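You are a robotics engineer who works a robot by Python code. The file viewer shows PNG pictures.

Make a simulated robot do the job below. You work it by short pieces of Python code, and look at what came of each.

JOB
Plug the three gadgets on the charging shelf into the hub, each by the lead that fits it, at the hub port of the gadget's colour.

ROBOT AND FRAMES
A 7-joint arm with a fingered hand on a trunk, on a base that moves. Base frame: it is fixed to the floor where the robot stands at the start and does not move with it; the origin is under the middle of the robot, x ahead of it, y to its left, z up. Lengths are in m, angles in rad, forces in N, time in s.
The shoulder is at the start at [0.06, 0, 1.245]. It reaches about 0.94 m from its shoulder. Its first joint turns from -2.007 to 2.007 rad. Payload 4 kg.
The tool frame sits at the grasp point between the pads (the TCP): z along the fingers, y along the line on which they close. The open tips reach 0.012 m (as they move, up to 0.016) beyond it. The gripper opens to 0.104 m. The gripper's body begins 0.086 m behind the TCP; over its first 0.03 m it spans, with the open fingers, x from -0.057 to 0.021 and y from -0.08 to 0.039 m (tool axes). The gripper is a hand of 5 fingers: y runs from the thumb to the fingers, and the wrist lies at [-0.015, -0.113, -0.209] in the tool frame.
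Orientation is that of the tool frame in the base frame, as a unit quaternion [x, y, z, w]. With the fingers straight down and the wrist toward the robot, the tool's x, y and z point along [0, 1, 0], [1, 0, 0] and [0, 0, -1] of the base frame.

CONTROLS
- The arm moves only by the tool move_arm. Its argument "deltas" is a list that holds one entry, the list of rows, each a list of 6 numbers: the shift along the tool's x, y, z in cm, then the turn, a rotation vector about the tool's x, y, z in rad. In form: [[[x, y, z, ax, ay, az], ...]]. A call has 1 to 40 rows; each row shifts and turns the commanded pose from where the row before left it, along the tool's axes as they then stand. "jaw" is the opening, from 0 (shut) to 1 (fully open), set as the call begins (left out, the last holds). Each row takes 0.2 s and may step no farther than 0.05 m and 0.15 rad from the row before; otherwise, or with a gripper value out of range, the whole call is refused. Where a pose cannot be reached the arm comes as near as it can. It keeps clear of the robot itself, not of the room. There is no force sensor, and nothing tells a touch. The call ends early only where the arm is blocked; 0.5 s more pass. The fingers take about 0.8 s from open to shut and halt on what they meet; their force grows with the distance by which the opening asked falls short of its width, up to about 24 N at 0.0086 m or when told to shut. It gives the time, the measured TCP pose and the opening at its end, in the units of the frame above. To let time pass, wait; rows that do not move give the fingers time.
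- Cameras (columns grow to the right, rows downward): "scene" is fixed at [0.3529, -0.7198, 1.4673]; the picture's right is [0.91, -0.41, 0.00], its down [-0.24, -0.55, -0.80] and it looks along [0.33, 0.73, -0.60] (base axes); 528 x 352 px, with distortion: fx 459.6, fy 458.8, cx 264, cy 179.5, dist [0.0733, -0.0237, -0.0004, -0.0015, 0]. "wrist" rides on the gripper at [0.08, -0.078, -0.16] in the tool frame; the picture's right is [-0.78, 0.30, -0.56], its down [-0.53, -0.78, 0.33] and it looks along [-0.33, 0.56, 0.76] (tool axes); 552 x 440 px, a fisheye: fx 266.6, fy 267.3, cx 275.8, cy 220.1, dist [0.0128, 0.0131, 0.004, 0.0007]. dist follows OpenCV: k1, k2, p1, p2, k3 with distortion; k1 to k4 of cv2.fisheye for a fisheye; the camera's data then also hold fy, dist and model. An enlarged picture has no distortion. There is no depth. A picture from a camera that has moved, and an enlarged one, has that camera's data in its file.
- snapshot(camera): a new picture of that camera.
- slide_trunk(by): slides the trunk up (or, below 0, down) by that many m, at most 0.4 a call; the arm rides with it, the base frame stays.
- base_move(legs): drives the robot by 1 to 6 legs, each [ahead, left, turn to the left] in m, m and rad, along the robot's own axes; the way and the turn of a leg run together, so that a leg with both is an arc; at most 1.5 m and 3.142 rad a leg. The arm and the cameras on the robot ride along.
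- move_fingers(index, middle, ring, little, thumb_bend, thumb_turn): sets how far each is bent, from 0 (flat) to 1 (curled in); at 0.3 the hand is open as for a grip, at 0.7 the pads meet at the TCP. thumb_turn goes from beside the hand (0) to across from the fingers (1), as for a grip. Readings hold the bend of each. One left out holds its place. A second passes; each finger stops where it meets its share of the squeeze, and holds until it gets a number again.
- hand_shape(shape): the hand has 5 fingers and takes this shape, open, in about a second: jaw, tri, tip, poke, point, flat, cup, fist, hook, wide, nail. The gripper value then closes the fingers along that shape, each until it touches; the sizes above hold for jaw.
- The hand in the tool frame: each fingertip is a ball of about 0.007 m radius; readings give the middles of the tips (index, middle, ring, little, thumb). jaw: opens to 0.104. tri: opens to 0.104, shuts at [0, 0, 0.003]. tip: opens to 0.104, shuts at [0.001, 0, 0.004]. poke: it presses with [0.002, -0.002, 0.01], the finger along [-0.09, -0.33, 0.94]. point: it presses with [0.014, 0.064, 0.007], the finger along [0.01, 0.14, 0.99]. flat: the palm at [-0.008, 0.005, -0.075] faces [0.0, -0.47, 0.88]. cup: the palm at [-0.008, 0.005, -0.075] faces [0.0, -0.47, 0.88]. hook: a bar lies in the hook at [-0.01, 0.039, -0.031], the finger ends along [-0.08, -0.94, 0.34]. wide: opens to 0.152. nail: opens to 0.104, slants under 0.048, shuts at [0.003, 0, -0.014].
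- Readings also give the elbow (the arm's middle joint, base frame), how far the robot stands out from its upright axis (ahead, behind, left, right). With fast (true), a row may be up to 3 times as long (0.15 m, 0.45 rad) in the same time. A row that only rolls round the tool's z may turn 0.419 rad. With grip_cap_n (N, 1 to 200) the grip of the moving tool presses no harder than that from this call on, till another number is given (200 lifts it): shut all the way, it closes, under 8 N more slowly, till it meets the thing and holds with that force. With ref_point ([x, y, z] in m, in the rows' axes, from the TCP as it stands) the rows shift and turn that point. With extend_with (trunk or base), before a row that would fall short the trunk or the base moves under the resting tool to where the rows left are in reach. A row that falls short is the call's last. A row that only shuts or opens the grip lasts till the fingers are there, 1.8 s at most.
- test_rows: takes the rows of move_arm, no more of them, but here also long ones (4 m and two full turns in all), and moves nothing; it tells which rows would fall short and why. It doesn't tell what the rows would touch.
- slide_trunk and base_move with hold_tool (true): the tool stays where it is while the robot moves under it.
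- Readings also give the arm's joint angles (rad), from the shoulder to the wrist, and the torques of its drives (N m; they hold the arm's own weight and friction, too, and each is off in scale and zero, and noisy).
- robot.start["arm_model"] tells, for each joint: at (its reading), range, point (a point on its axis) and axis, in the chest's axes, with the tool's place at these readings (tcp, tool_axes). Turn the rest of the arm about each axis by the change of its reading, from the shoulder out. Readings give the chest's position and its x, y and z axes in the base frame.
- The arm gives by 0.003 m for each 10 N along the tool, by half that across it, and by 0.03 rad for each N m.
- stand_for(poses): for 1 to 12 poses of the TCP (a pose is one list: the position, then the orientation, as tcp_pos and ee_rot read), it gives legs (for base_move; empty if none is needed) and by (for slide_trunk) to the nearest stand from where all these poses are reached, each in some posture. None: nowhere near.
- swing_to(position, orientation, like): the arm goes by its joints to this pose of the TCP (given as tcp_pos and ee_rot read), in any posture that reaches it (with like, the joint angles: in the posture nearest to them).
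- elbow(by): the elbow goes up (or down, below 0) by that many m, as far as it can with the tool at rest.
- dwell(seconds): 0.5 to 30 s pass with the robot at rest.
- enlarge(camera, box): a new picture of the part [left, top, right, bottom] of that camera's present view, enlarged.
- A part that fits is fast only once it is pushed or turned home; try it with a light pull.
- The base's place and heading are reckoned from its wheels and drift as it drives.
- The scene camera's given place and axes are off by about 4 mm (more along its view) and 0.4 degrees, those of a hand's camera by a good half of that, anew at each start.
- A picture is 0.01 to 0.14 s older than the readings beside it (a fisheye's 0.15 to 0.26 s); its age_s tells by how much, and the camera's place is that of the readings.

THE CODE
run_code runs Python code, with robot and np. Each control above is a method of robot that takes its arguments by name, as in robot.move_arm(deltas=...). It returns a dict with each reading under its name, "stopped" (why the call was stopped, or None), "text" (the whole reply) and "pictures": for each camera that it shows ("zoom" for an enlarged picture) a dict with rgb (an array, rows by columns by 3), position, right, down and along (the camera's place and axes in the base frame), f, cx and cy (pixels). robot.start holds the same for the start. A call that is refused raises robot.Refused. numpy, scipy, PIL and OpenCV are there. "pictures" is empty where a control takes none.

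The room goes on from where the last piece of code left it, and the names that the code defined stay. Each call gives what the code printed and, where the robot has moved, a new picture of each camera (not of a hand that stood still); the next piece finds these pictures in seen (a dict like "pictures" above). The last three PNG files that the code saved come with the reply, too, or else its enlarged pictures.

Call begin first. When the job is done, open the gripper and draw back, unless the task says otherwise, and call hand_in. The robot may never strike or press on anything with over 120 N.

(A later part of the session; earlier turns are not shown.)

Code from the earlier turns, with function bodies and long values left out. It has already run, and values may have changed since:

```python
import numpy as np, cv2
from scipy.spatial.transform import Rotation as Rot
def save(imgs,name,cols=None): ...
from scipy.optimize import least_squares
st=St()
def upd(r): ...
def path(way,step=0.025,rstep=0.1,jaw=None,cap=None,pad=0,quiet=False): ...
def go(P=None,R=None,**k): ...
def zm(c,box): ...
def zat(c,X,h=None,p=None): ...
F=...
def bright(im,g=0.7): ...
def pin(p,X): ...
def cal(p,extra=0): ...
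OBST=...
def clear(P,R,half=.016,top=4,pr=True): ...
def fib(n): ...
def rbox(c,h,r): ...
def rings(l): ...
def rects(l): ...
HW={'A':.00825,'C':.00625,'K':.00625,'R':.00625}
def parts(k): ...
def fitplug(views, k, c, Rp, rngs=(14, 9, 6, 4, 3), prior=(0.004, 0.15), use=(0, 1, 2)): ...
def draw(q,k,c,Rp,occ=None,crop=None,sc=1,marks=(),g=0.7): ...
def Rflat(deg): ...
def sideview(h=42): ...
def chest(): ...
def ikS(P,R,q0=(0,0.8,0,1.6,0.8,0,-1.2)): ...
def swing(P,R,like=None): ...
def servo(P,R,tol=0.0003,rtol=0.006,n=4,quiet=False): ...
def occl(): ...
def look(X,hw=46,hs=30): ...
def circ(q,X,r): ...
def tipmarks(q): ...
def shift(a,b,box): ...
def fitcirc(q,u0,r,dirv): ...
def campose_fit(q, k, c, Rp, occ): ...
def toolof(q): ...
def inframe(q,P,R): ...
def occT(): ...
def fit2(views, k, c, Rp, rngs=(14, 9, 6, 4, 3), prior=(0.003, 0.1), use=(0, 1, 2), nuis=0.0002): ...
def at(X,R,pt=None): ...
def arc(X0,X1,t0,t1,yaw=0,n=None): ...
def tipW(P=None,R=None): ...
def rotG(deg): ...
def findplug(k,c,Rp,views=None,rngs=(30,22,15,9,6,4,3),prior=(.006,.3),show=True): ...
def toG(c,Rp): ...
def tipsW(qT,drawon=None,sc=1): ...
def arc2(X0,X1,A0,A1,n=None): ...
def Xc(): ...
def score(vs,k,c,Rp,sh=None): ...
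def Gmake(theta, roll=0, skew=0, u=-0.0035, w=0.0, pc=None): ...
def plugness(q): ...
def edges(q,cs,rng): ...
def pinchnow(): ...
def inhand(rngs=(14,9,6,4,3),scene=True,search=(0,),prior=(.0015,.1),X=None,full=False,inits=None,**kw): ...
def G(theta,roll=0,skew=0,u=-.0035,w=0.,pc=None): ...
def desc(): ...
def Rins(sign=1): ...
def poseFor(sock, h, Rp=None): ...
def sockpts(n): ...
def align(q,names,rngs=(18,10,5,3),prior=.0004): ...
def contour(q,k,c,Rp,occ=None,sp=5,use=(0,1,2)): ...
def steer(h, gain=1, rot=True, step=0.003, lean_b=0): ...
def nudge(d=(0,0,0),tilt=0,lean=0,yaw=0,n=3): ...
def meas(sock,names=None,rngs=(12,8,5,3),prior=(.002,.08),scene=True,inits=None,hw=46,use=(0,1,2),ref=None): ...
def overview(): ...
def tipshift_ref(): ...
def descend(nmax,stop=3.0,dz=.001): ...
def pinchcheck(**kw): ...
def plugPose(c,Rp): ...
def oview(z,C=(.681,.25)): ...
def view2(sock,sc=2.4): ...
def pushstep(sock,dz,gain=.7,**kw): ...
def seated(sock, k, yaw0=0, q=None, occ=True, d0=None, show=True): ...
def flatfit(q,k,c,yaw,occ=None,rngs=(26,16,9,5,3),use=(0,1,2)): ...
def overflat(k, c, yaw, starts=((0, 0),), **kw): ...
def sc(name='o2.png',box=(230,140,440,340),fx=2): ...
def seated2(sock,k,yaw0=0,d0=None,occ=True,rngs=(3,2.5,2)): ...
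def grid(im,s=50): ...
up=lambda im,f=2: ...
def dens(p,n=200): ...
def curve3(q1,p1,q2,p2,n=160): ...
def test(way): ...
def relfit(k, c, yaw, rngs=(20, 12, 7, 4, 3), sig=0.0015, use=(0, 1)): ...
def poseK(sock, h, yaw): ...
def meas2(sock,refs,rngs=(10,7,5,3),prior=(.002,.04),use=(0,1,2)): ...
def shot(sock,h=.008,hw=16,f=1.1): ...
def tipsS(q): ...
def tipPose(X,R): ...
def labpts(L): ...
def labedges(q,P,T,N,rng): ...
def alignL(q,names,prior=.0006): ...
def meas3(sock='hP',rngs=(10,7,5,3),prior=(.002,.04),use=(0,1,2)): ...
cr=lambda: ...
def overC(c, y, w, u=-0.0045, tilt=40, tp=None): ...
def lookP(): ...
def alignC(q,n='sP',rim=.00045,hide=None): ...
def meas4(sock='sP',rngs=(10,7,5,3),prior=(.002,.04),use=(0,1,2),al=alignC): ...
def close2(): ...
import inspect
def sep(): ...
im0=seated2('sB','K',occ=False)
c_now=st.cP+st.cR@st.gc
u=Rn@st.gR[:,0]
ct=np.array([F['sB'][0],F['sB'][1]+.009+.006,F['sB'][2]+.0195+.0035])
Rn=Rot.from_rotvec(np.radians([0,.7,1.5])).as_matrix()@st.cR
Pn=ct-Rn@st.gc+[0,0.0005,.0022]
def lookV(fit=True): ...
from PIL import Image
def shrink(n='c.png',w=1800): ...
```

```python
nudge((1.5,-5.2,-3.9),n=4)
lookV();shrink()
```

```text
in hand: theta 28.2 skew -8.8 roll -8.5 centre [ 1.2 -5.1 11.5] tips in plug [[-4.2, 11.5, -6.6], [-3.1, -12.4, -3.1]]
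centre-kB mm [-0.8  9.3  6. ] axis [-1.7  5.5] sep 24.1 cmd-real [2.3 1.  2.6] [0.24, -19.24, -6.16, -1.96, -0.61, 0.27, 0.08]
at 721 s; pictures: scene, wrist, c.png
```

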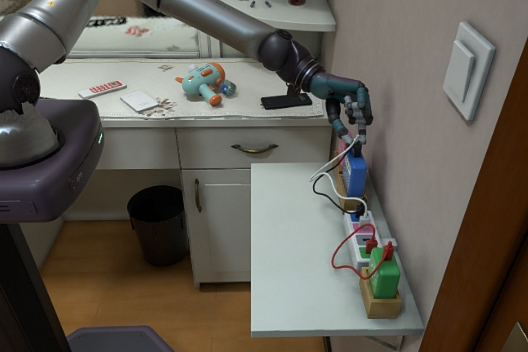

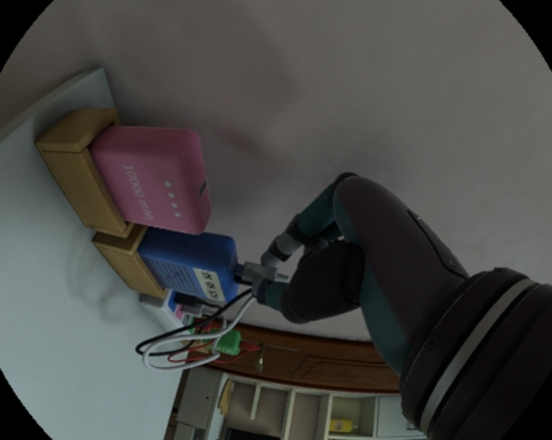

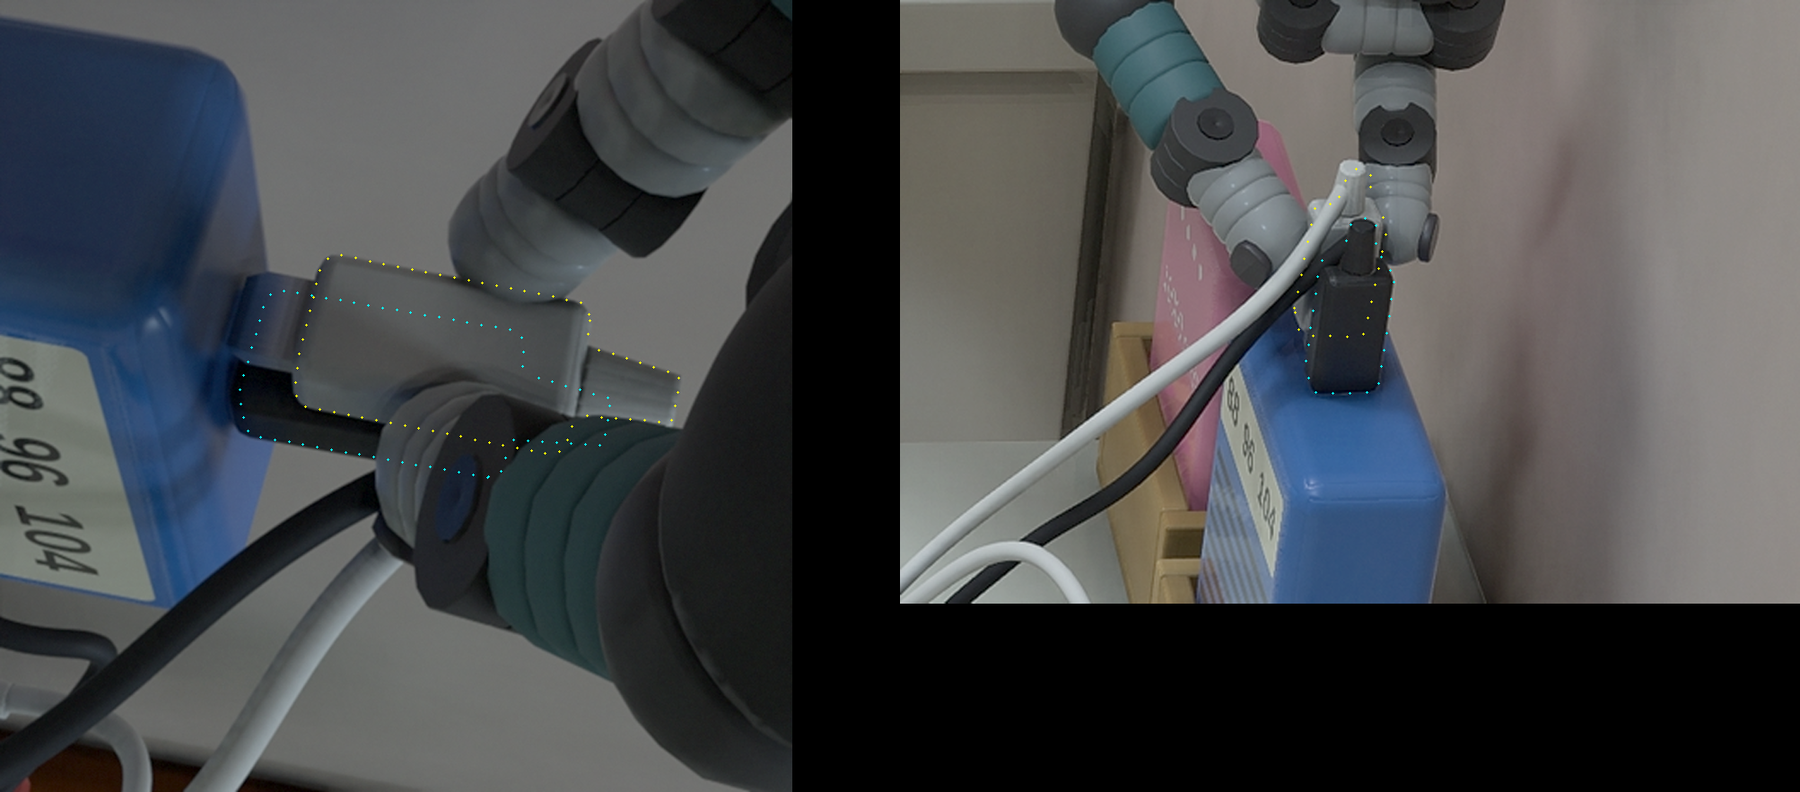

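```python
def lookV2():
    upd(robot.dwell(seconds=.5))
    qw=cal(zm('wrist',BOXW)) if False else cal(zat('wrist',st.P+st.R@np.array([.004,-.007,.0115]),46));qs=cal(zat('scene',F['sB']+[0,.004,.018],30))
    pc=st.P+st.R@pinchnow()
    print('pinch-kB mm',(1000*(pc-F['sB'])).round(1),'sep',sep(),'cmd-real',(1000*(st.cP-st.P)).round(1),st.r['joint torques'],st.r['opening'])
    kc=F['sB']+[0,0,.0128];kR=Rflat(2.5)@Rins();a=up(bright(qw['rgb']),1.5);b=up(bright(qs['rgb'])[:,132:396],2.35)
    cs=contour(qs,'K',kc,kR,None,use=(0,2))
    for p in pin(qs,kc+np.array([x[0] for x in cs])@kR.T)[::2]: cv2.circle(b,tuple(np.round((p-[132,0]+.5)*2.35-.5).astype(int)),1,(0,255,255),-1)
    st.qV=(qw,qs);return [a,b]
i0=lookV2()
go(st.cP+[.0003,0,0],st.cR,cap=2,pad=2,quiet=True)
nudge((0,-2.5,0),n=4)
i1=lookV2();save(i0,'a.png');save(i1,'b.png')
```

```text
pinch-kB mm [-0.9 13.8 23.8] sep 24.1 cmd-real [2.4 0.9 1.8] [0.4, -19.0, -6.23, -1.73, -0.58, 0.22, 0.04] 0.0001
pinch-kB mm [-2.1 10.4 25.5] sep 22.5 cmd-real [ 2.8  2.  -0. ] [0.71, -18.88, -6.19, -1.76, -0.6, 0.37, 0.04] 0.0
at 725 s; pictures: scene, wrist, a.png, b.png
```

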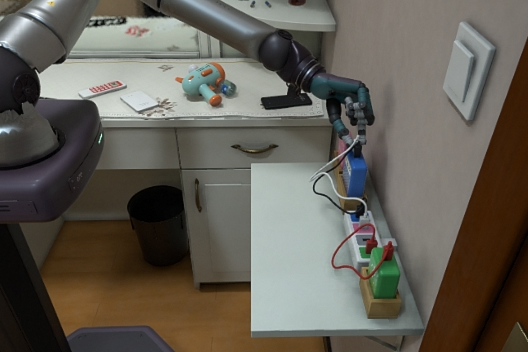

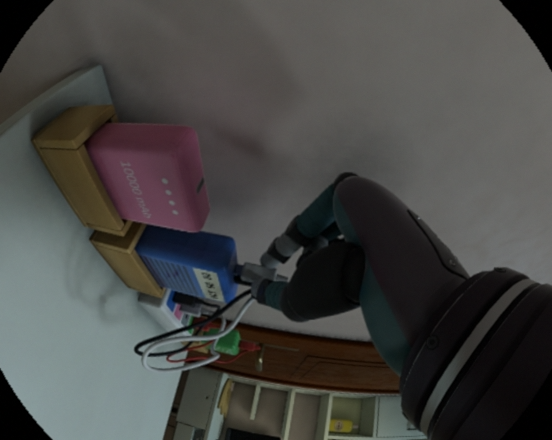

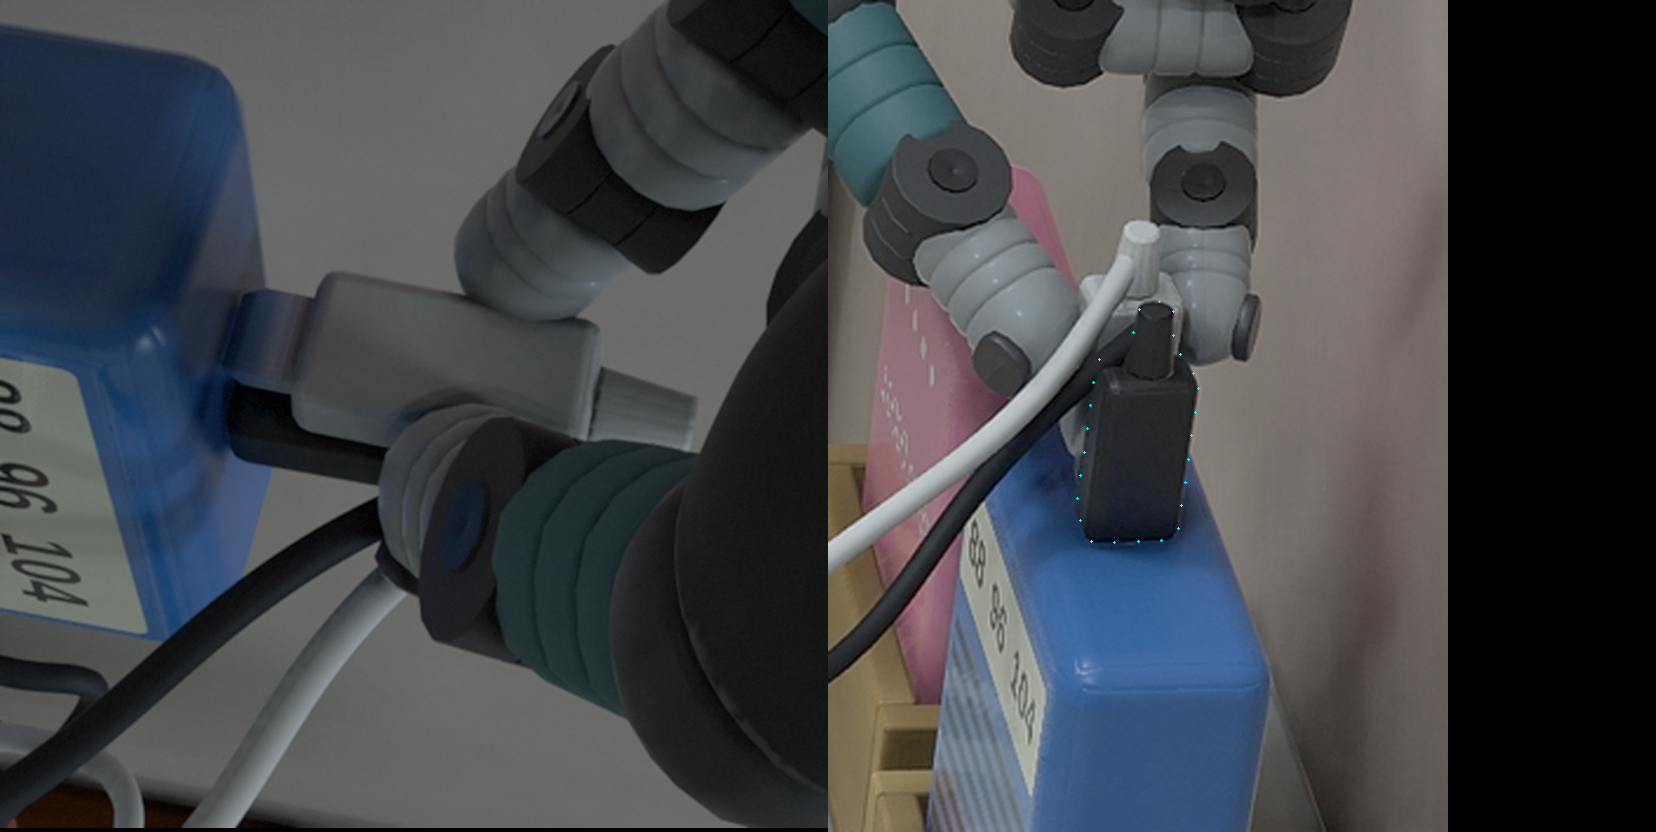

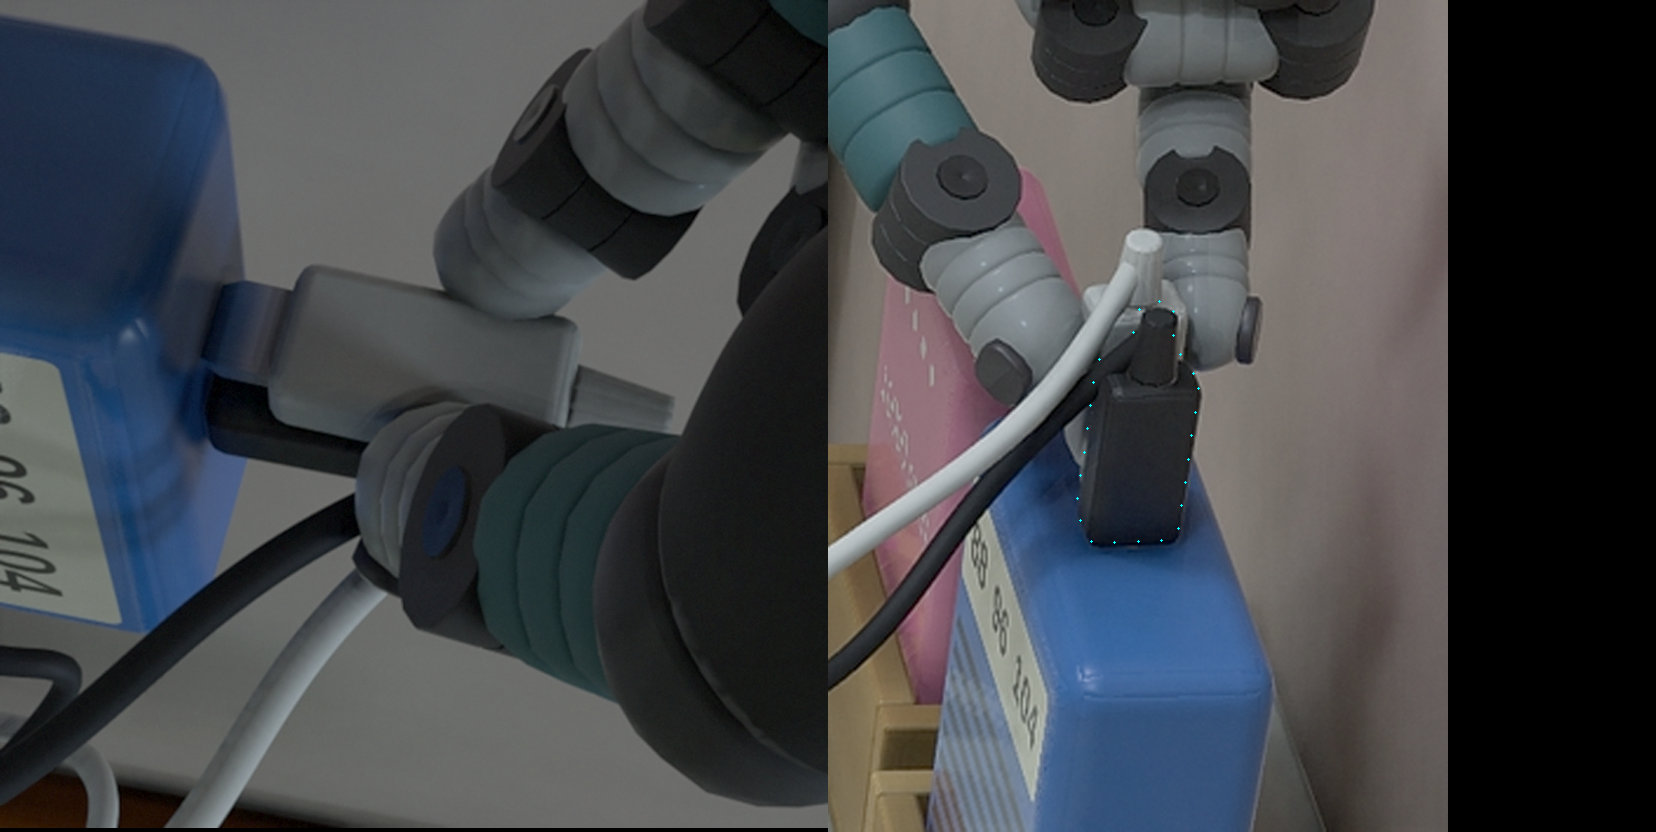

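```python
go(st.cP,st.cR,cap=1,pad=2,quiet=True)
nudge((0,-1.5,0),n=3)
i2=lookV2();save(i2,'b.png')
```

```text
pinch-kB mm [-1.6 10.  23.9] sep 22.8 cmd-real [1.2 0.7 1.5] [1.41, -18.4, -5.67, -0.92, -0.37, 0.54, 0.07] 0.0
at 727 s; pictures: scene, wrist, b.png
```

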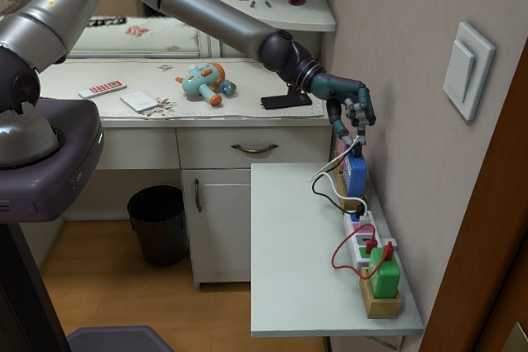

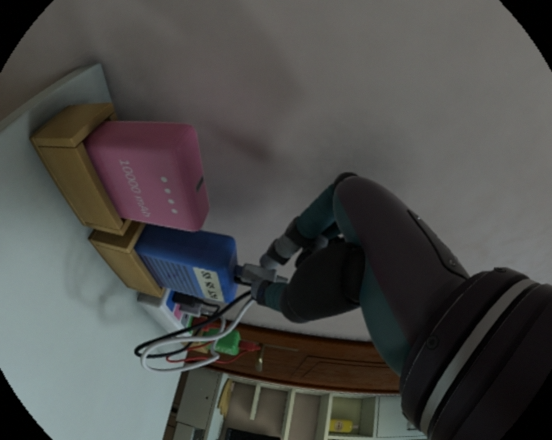

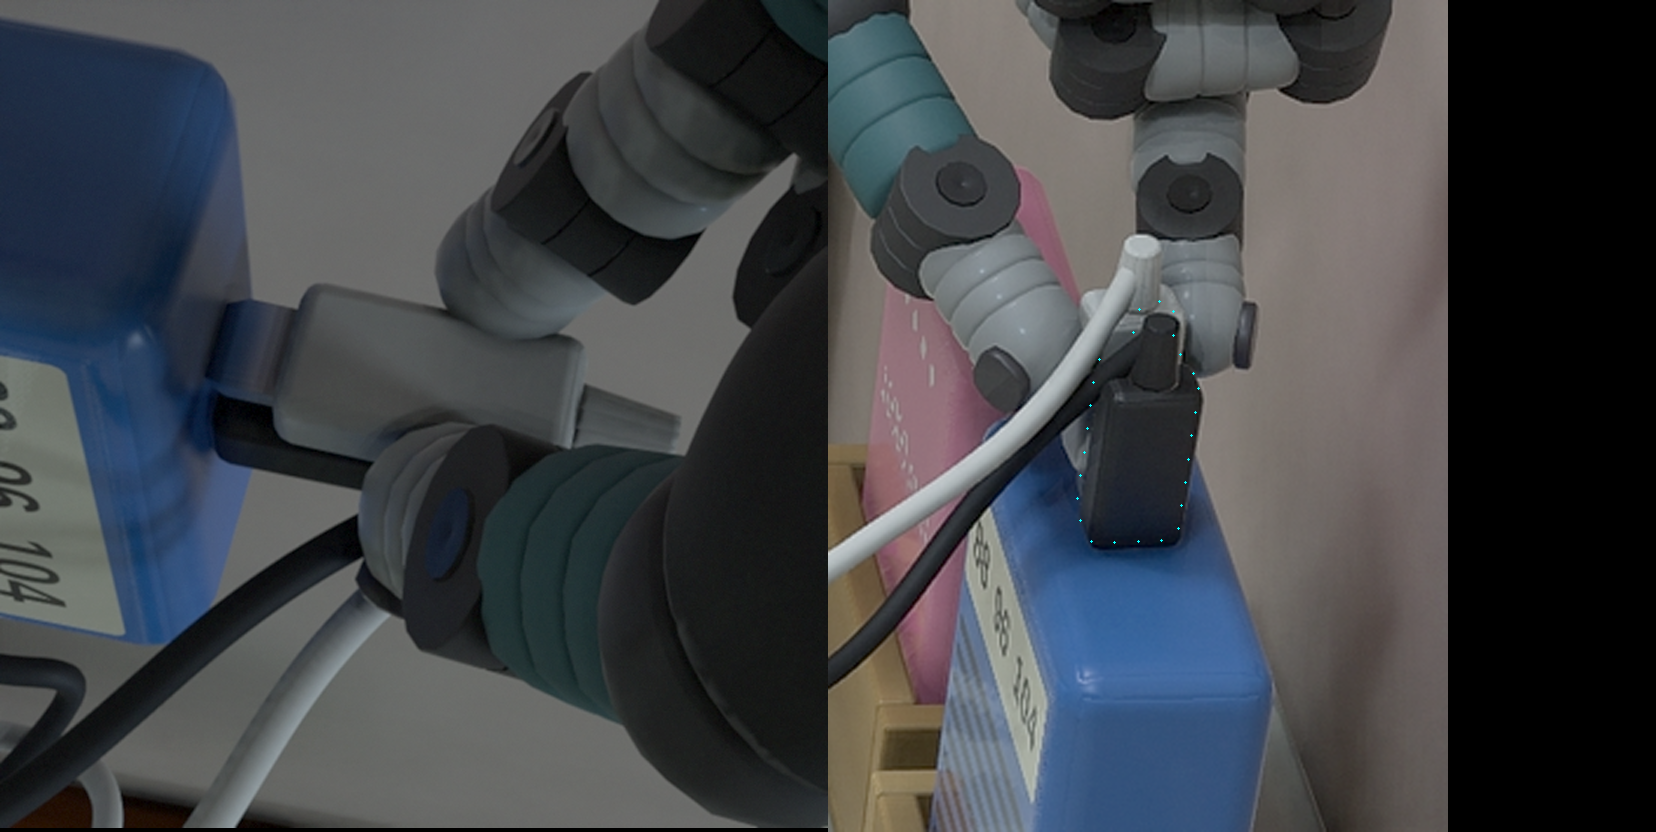

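```python
go(st.cP,st.cR,jaw=.115,cap=6,pad=4,quiet=True)
i3=lookV2();save(i3,'b.png');print(st.r['bend'],st.r['fingertips'])
```

```text
pinch-kB mm [ 2.1 11.7 26.2] sep 23.9 cmd-real [2.6 1.6 1.2] [0.56, -19.18, -6.16, -1.77, -0.56, 0.18, 0.07] 0.0152
[0.65, 1.0, 1.0, 1.0, 0.66, 1.0] [[0.0003, 0.0131, 0.0031], [-0.0083, -0.0034, -0.0583], [-0.0253, -0.0061, -0.0648], [-0.0359, -0.0075, -0.07], [0.0001, -0.0108, 0.0017]]
at 730 s; pictures: scene, wrist, b.png
```

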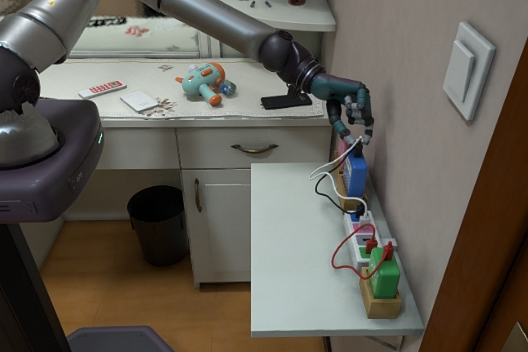

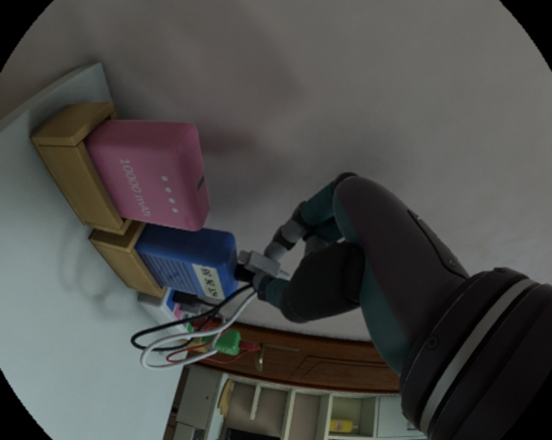

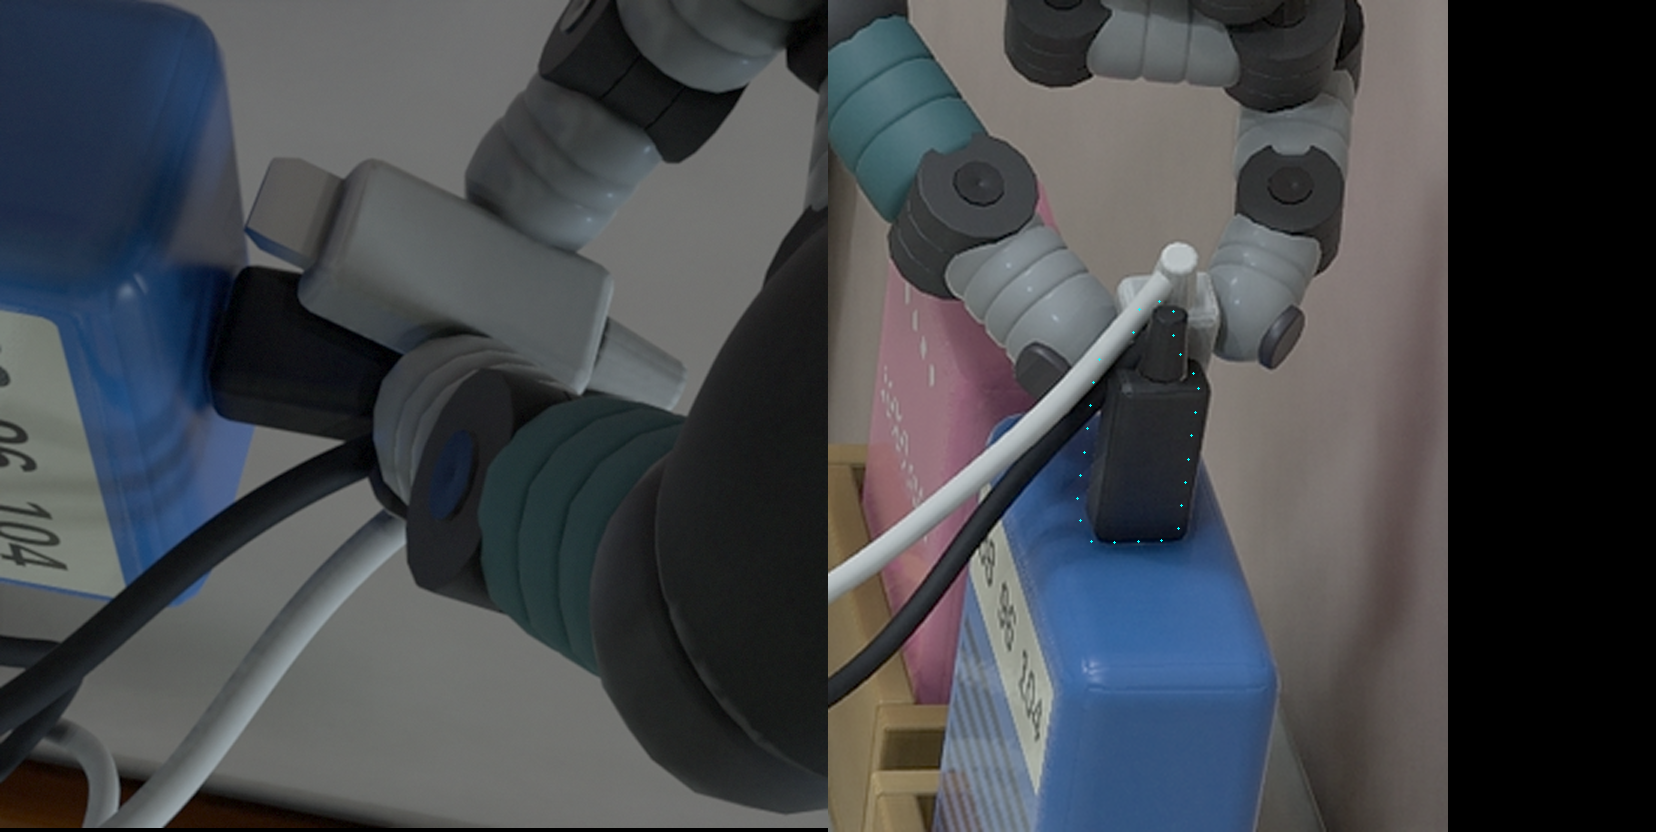

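```python
qw,qs=st.qV;P,R=toolof(qw);o=occT();qT=inframe(qw,P,R)
ft=np.array(st.r['fingertips']);pc=pinchnow();res=[]
st.zmin=None
# hand-picked points in the wrist picture (1.5x): tip end centre, boot end centre
pts2=np.array([[258,197],[683,383]])/1.5;L3=np.array([[.0195,0,0],[-.0218,0,0]])
for th in (5,15,25,35):
  for w in (-4,0):
    def pose(x):
        Rp=Rot.from_euler('y',-(th-32),degrees=True).as_matrix()@Rot.from_euler('y',0).as_matrix()@G(32,0,-7,-4,-4)[1];Rp=Rot.from_rotvec(x[3]*Rp[:,2]).as_matrix()@Rp;return x[:3],Rp
    def ff(x):
        c,Rp=pose(x);return np.r_[(pin(qT,c+L3@Rp.T)-pts2).ravel(),1000*((pc-c)@Rp[:,2]*1000-w)]
    c,Rp=pose(least_squares(ff,np.r_[st.gc,0],x_scale=[1e-3]*3+[.03]).x)
    vs=[(qT,o,0)];c,Rp,sh,e=fit2(vs,'C',c,Rp,(9,6,4,3),(.003,.15));res.append((score(vs,'C',c,Rp,sh),c,Rp))
res.sort(key=lambda r:-r[0])
for s,c,Rp in res[:6]:
    st.gc,st.gR=c,Rp;print(round(s,3),end=' ');desc()
s,st.gc,st.gR=res[0]
a=draw(qT,'C',st.gc,st.gR,None,sc=1.55);T=tipsW(qT,a,1.55);print((1000*(T-st.gc)@st.gR).round(1))
b=draw(inframe(qs,P,R),'C',st.gc,st.gR,None,sc=1.55);save([a,b],'c.png');print((R@st.gR).round(2))
```

```text
0.861 in hand: theta 8.7 skew -2.5 roll -7.7 centre [ 4.5 -1.5  4.1] tips in plug [[-4.4, 12.3, -1.5], [-3.8, -11.6, 0.3]]
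0.851 in hand: theta 7.1 skew -3.3 roll -4.9 centre [ 4.6 -1.6  4. ] tips in plug [[-4.7, 12.4, -0.8], [-3.7, -11.5, -0.1]]
0.851 in hand: theta 7.5 skew -3.1 roll -6.0 centre [ 4.5 -1.4  4.2] tips in plug [[-4.6, 12.2, -1.3], [-3.7, -11.7, -0.2]]
0.85 in hand: theta 7.3 skew -3.2 roll -5.0 centre [ 4.5 -1.5  4.1] tips in plug [[-4.7, 12.3, -1.0], [-3.7, -11.6, -0.2]]
0.848 in hand: theta 7.2 skew -3.3 roll -5.1 centre [ 4.5 -1.5  4.1] tips in plug [[-4.7, 12.3, -1.0], [-3.7, -11.6, -0.3]]
0.783 in hand: theta 21.9 skew 3.9 roll -10.6 centre [ 5.  -2.4  2.4] tips in plug [[-2.6, 14.0, 0.3], [-5.0, -9.7, 3.5]]
[[ -4.3  13.5  -2.3]
 [ -3.3 -11.5   0.5]]
[[ 0.04  1.    0.01]
 [ 0.43 -0.01 -0.9 ]
 [-0.9   0.04 -0.43]]
at 730 s; pictures: c.png
```

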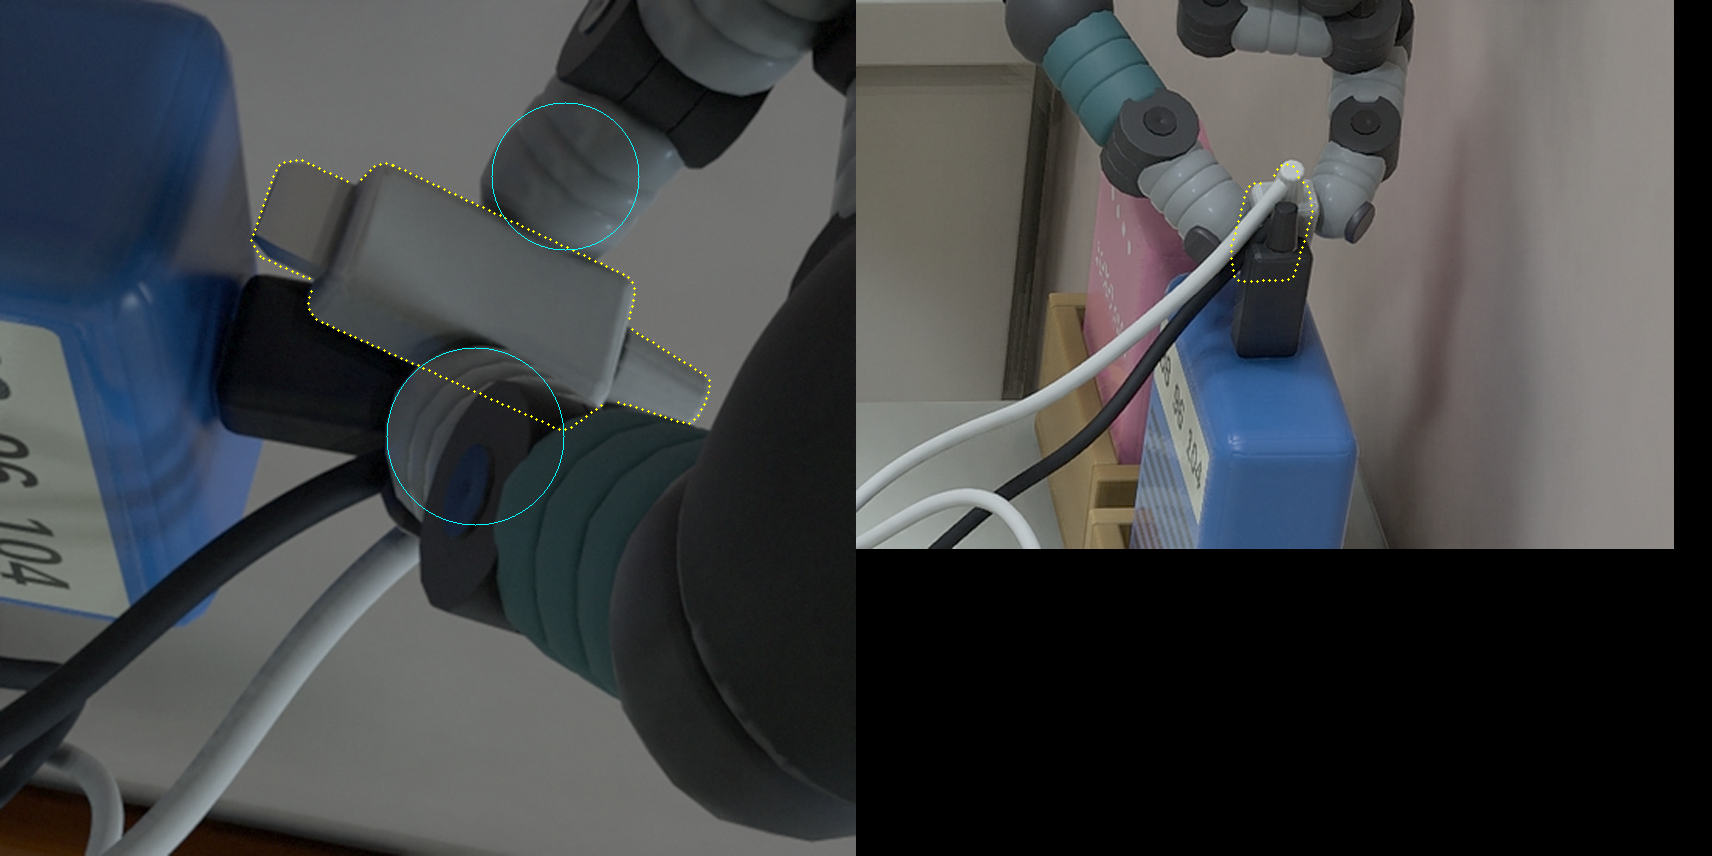

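```python
go(st.cP,st.cR,jaw=0,cap=7,pad=4,quiet=True)
print('sep',sep())
go(st.cP+[0,.014,.012],st.cR,step=.005,pad=1,quiet=True)
inits=[G(th,0,sk,-4,w) for th in (0,10) for sk in (-8,) for w in (-2,0)]
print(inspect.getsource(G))
tp,ims=pinchcheck(inits=inits);print('sep',sep(),st.r['opening']);save(ims,'c.png')
```

```text
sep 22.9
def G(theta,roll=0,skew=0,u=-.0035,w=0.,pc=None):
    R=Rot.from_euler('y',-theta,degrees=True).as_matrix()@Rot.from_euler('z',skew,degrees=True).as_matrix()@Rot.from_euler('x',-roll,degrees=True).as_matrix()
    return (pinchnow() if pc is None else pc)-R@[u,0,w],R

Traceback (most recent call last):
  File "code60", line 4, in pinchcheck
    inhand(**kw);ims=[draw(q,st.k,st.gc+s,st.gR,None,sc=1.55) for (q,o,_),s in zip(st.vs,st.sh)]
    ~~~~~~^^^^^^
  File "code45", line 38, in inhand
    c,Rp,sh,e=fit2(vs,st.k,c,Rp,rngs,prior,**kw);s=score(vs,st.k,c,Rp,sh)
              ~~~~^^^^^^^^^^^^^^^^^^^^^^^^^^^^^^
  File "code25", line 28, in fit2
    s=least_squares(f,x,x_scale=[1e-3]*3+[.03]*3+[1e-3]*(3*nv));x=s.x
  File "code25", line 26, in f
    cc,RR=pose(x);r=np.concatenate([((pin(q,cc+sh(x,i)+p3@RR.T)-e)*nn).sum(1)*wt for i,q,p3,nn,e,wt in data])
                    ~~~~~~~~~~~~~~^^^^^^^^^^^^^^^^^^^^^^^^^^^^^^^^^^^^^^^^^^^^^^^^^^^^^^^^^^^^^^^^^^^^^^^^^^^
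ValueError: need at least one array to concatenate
at 733 s; pictures: scene, wrist, 2076_zoom.png, 2078_zoom.png
```

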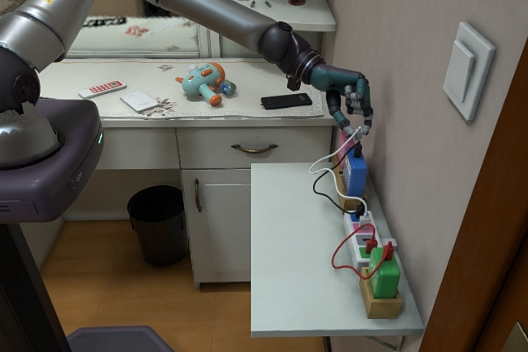

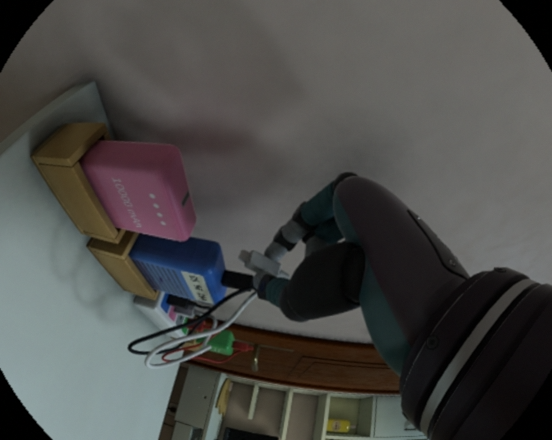

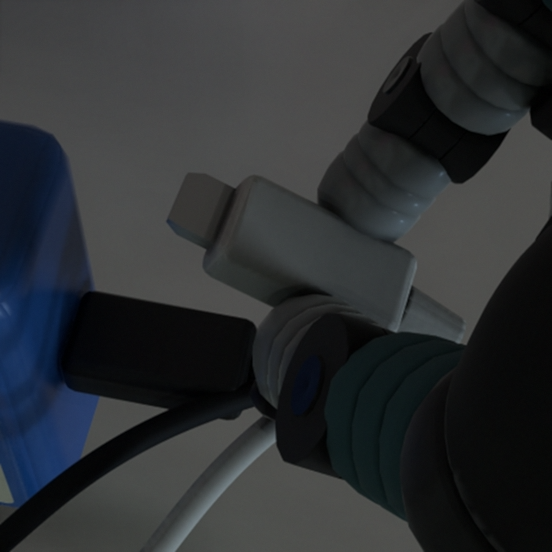

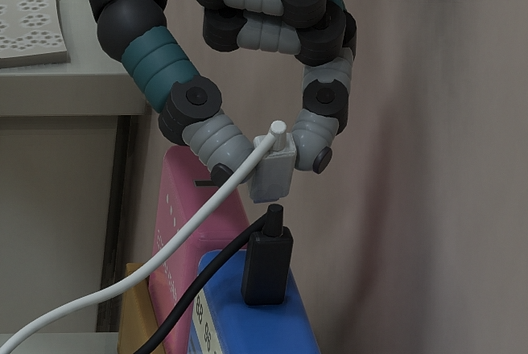

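```python
inits=[(st.gc,st.gR)]+[G(th,-4,-2,-.004,w) for th in (3,12) for w in (-.002,0)]
tp,ims=pinchcheck(inits=inits);print('sep',sep(),st.r['opening']);save(ims,'c.png')
print(OBST);print('pinch',(st.P+st.R@pinchnow()).round(4),'plug axes',(st.R@st.gR).round(2))
```

```text
in hand: theta 11.3 skew 0.1 roll -6.7 centre [ 3.4 -0.1  6.4] tips in plug [[-3.2, 10.9, -3.4], [-3.9, -12.0, -1.8]]
  score 0.89 shift [array([-0. ,  0.1,  0.1])] t 733.2
 tips tool [[0.4, 12.3, 2.9], [0.7, -12.3, 3.1]] in plug [[-3.6, 12.0, -4.3], [-3.3, -12.4, -1.4]]
sep 22.9 0.0136
{'shelf': ([0.592, -0.119, 0.865], [0.85, 0.322, 0.88]), 'wall': ([0.848, -1, 0], [1, 1, 2]), 'hub': ([0.767, -0.012, 0.88], [0.815, 0.118, 0.9123]), 'green': ([0.776, -0.092, 0.88], [0.805, -0.038, 0.973]), 'blue': ([0.777, 0.148, 0.88], [0.805, 0.214, 0.989]), 'pink': ([0.781, 0.239, 0.88], [0.801, 0.302, 0.977]), 'hg': ([0.769, -0.099, 0.88], [0.812, -0.031, 0.922]), 'hb': ([0.77, 0.141, 0.88], [0.812, 0.221, 0.922]), 'hp': ([0.775, 0.232, 0.88], [0.808, 0.309, 0.922]), 'kB': ([0.785, 0.176, 0.989], [0.7975, 0.1852, 1.0235]), 'kA': ([0.782, 0.093, 0.912], [0.799, 0.1025, 0.947]), 'wA': ([0.782, 0.063, 0.912], [0.799, 0.0725, 0.947])}
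pinch [0.7943 0.2064 1.0261] plug axes [[ 0.09  1.    0.02]
 [ 0.39 -0.02 -0.92]
 [-0.92  0.09 -0.39]]
at 733 s; pictures: scene, wrist, c.png
```

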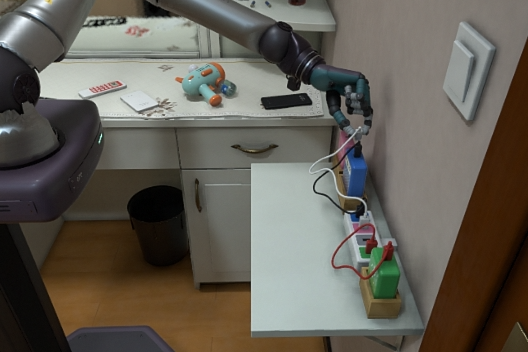

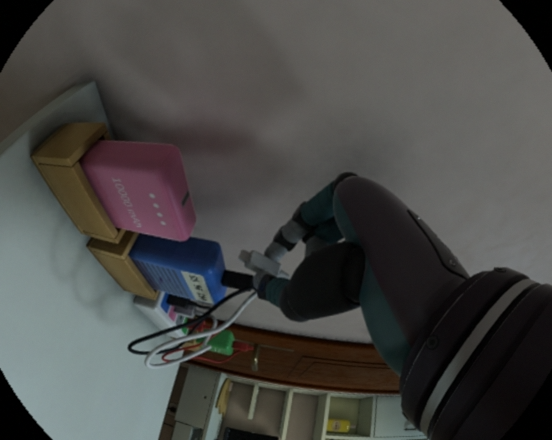

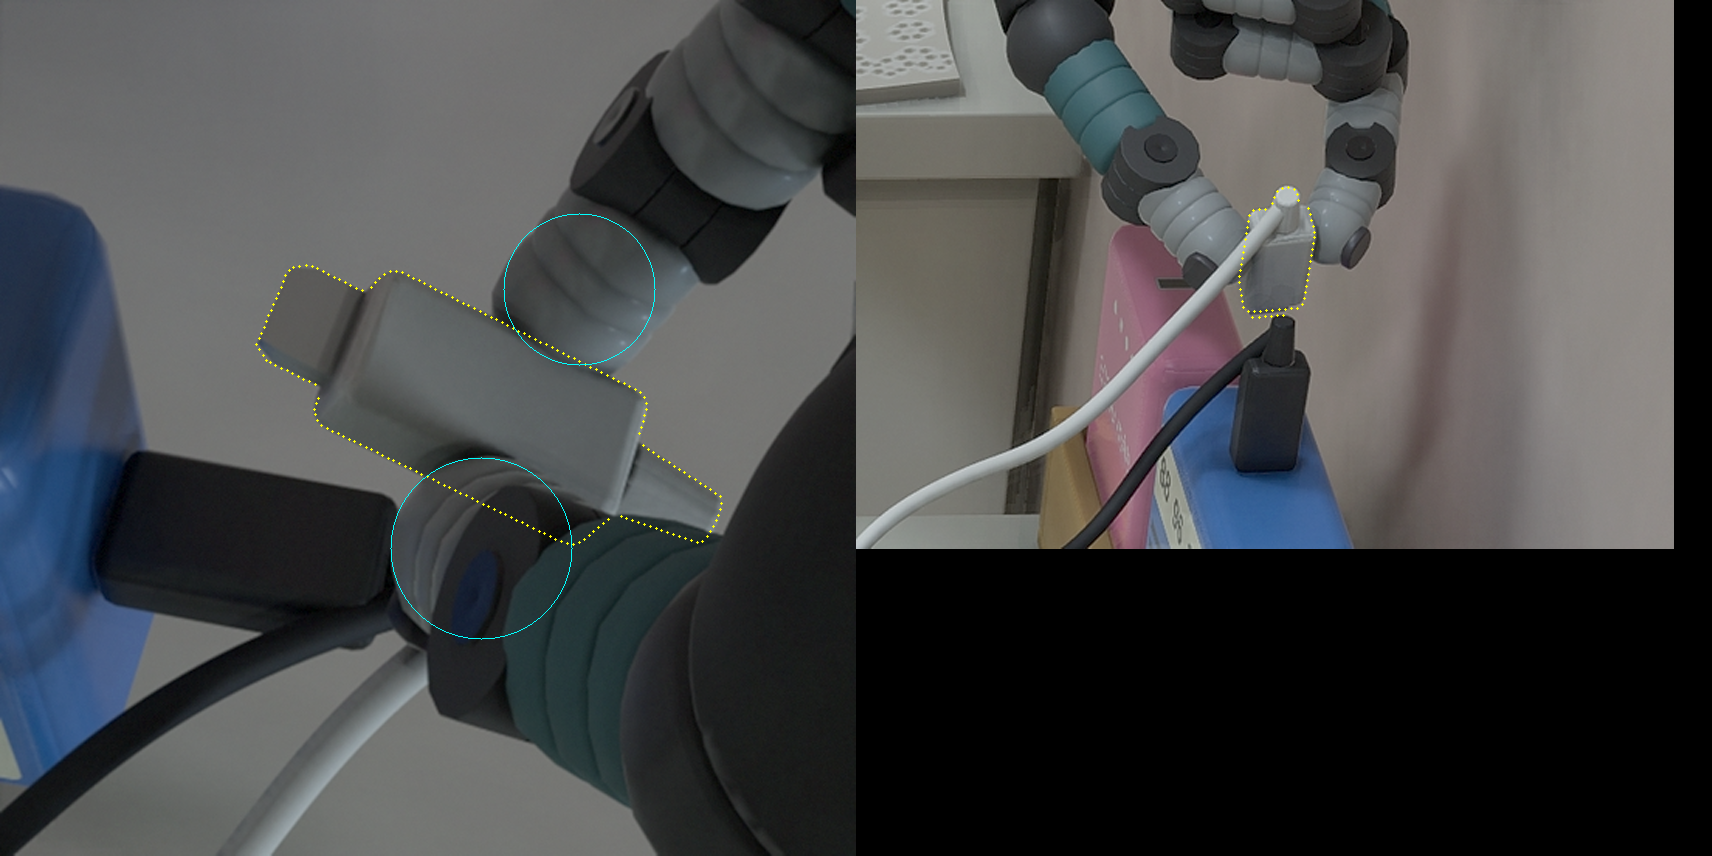

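```python
Rn=Rot.from_rotvec(np.radians([0,5,0])).as_matrix()@st.cR
print((Rn@st.gR).round(2))
pc=pinchnow();off=np.array([.0018,.001,.0017])
tipT=st.gc+.0195*st.gR[:,0]
def Ptip(X): return np.array(X)-Rn@tipT+off
Pa=Ptip([.7913,.2335,1.002]);Pb=Ptip([.7913,.2335,.9712])
clear(Pb,Rn,half=.012,top=6);clear(Pb+[0,.014,0],Rn,half=.012,top=6)
path([(Pa,Rn),(Pb+[0,0,.008],Rn)],step=.01,pad=1,quiet=True)
def lookW(X,fit=True):
    upd(robot.dwell(seconds=.5))
    qw=cal(zat('wrist',st.P+st.R@np.array([.007,-.003,.008]),56));qs=cal(zat('scene',np.array(X),30));P,R=toolof(qw);o=occT()
    if fit:
        best=None;pc=pinchnow()
        for dg in fit if isinstance(fit,tuple) else (0,):
            Q=Rot.from_euler('y',-dg,degrees=True).as_matrix();vs=[(inframe(qw,P,R),o,0)]
            c,Rp,sh,e=fit2(vs,st.k,pc+Q@(st.gc-pc),Q@st.gR,(10,7,5,3),(.002,.08));s=score(vs,st.k,c,Rp,sh)
            if best is None or s>best[0]: best=(s,c,Rp)
        s,st.gc,st.gR=best;print('score',round(s,2),end=' ');desc()
    c=P+R@st.gc;Rp=R@st.gR
    print('tip',(c+.0195*Rp[:,0]).round(4),'axis',np.degrees(np.arcsin(Rp[:2,0])).round(1),'sep',sep(),st.r['joint torques'])
    return [draw(q,st.k,c,Rp,None,sc=1.55) for q in (qw,qs)]
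save(lookW([.791,.235,.995]),'c.png')
```

```text
[[ 0.    1.   -0.02]
 [ 0.4  -0.02 -0.92]
 [-0.92 -0.   -0.4 ]]
 clear [(6.4, 'thumb', 'blue'), (8.2, 'index', 'blue'), (14.4, 'thumb', 'pink'), (14.7, 'index', 'pink'), (17.2, 'mid', 'wall'), (21.5, 'index', 'wall')]
 clear [(10.5, 'thumb', 'pink'), (11.7, 'index', 'pink'), (17.2, 'mid', 'wall'), (19.7, 'thumb', 'blue'), (21.5, 'index', 'blue'), (21.5, 'index', 'wall')]
score 0.93 in hand: theta 8.4 skew -1.6 roll -8.8 centre [ 3.8 -0.5  5.7] tips in plug [[-3.8, 11.1, -3.3], [-3.7, -11.7, -0.8]]
tip [0.7911 0.2342 0.9776] axis [-1.6 25.9] sep 22.9 [0.3, -20.17, -5.82, -2.33, -0.73, 0.23, 0.1]
at 735 s; pictures: scene, wrist, c.png
```

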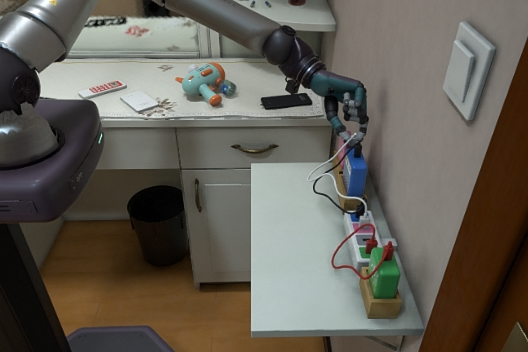

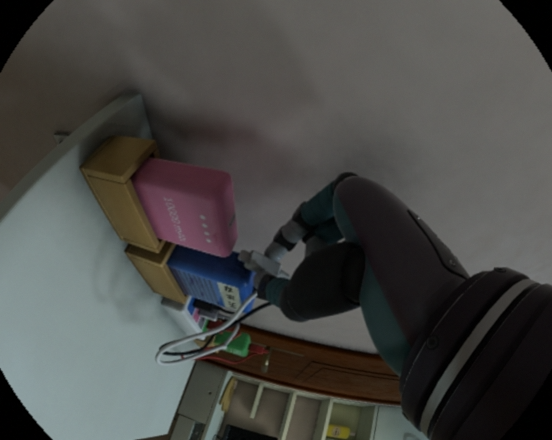

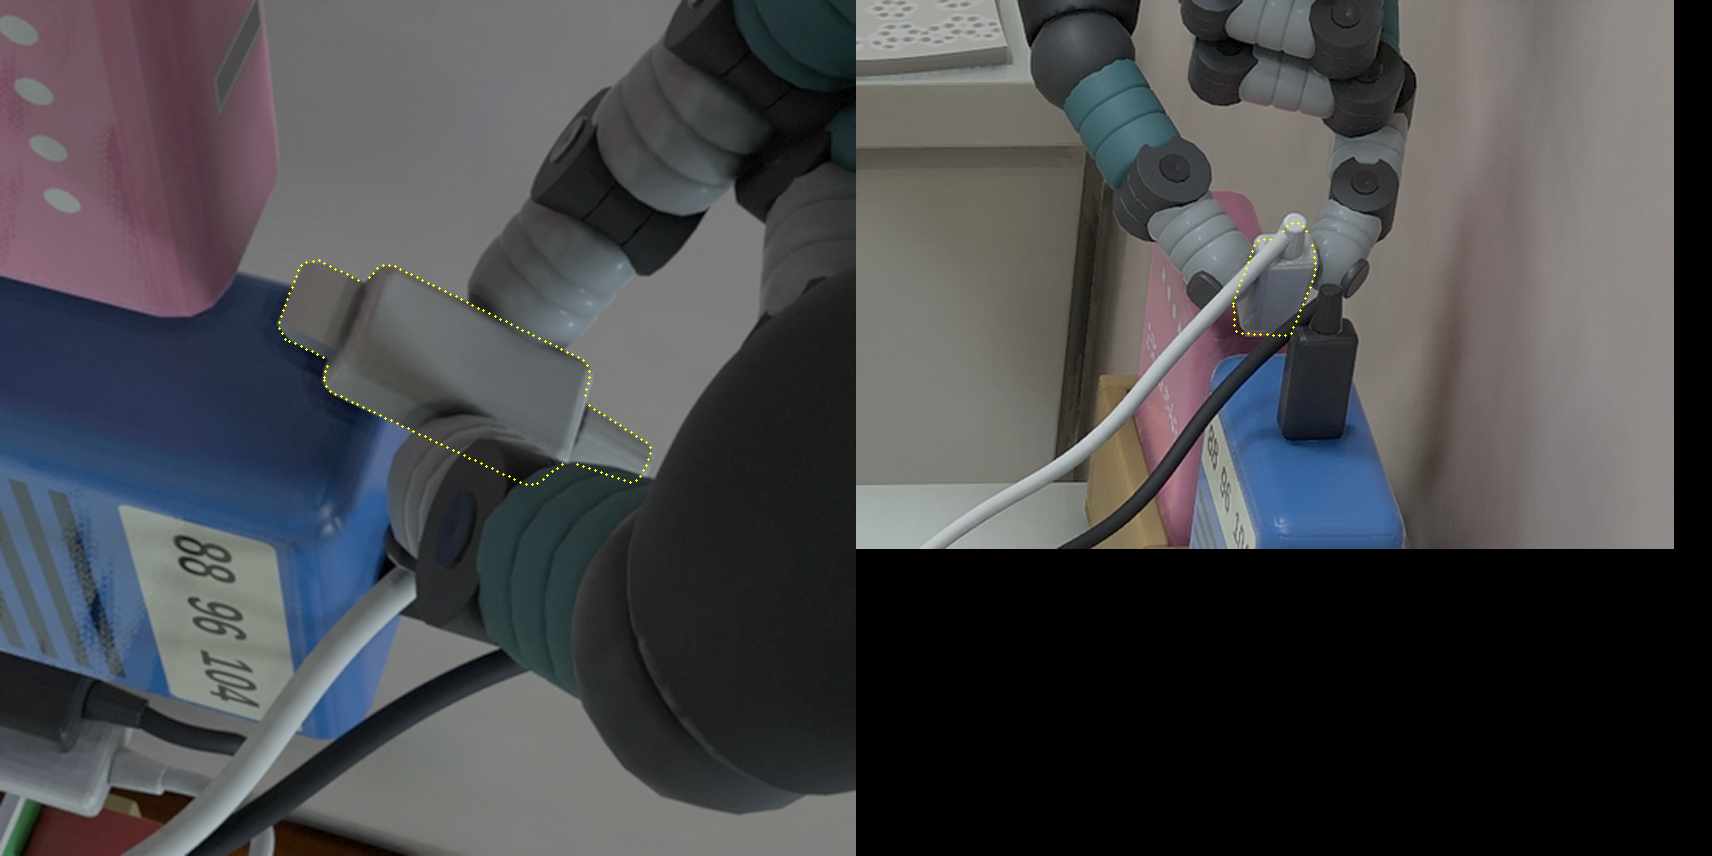

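```python
go(st.cP+[0,0,-.0065],st.cR,step=.004,cap=5,pad=1,quiet=True)
go(st.cP+[0,.010,0],st.cR,step=.002,pad=1,quiet=True)
save(lookW([.791,.24,.99],fit=(0,8,16)),'c.png')
```

```text
score 0.79 in hand: theta 15.7 skew -6.5 roll -10.6 centre [ 3.2 -1.   6. ] tips in plug [[-4.2, 12.4, -3.3], [-2.1, -11.8, 0.1]]
tip [0.7892 0.2424 0.971 ] axis [-5.7 18. ] sep 24.5 [0.01, -20.53, -5.85, -2.35, -0.73, 0.12, 0.09]
at 738 s; pictures: scene, wrist, c.png
```

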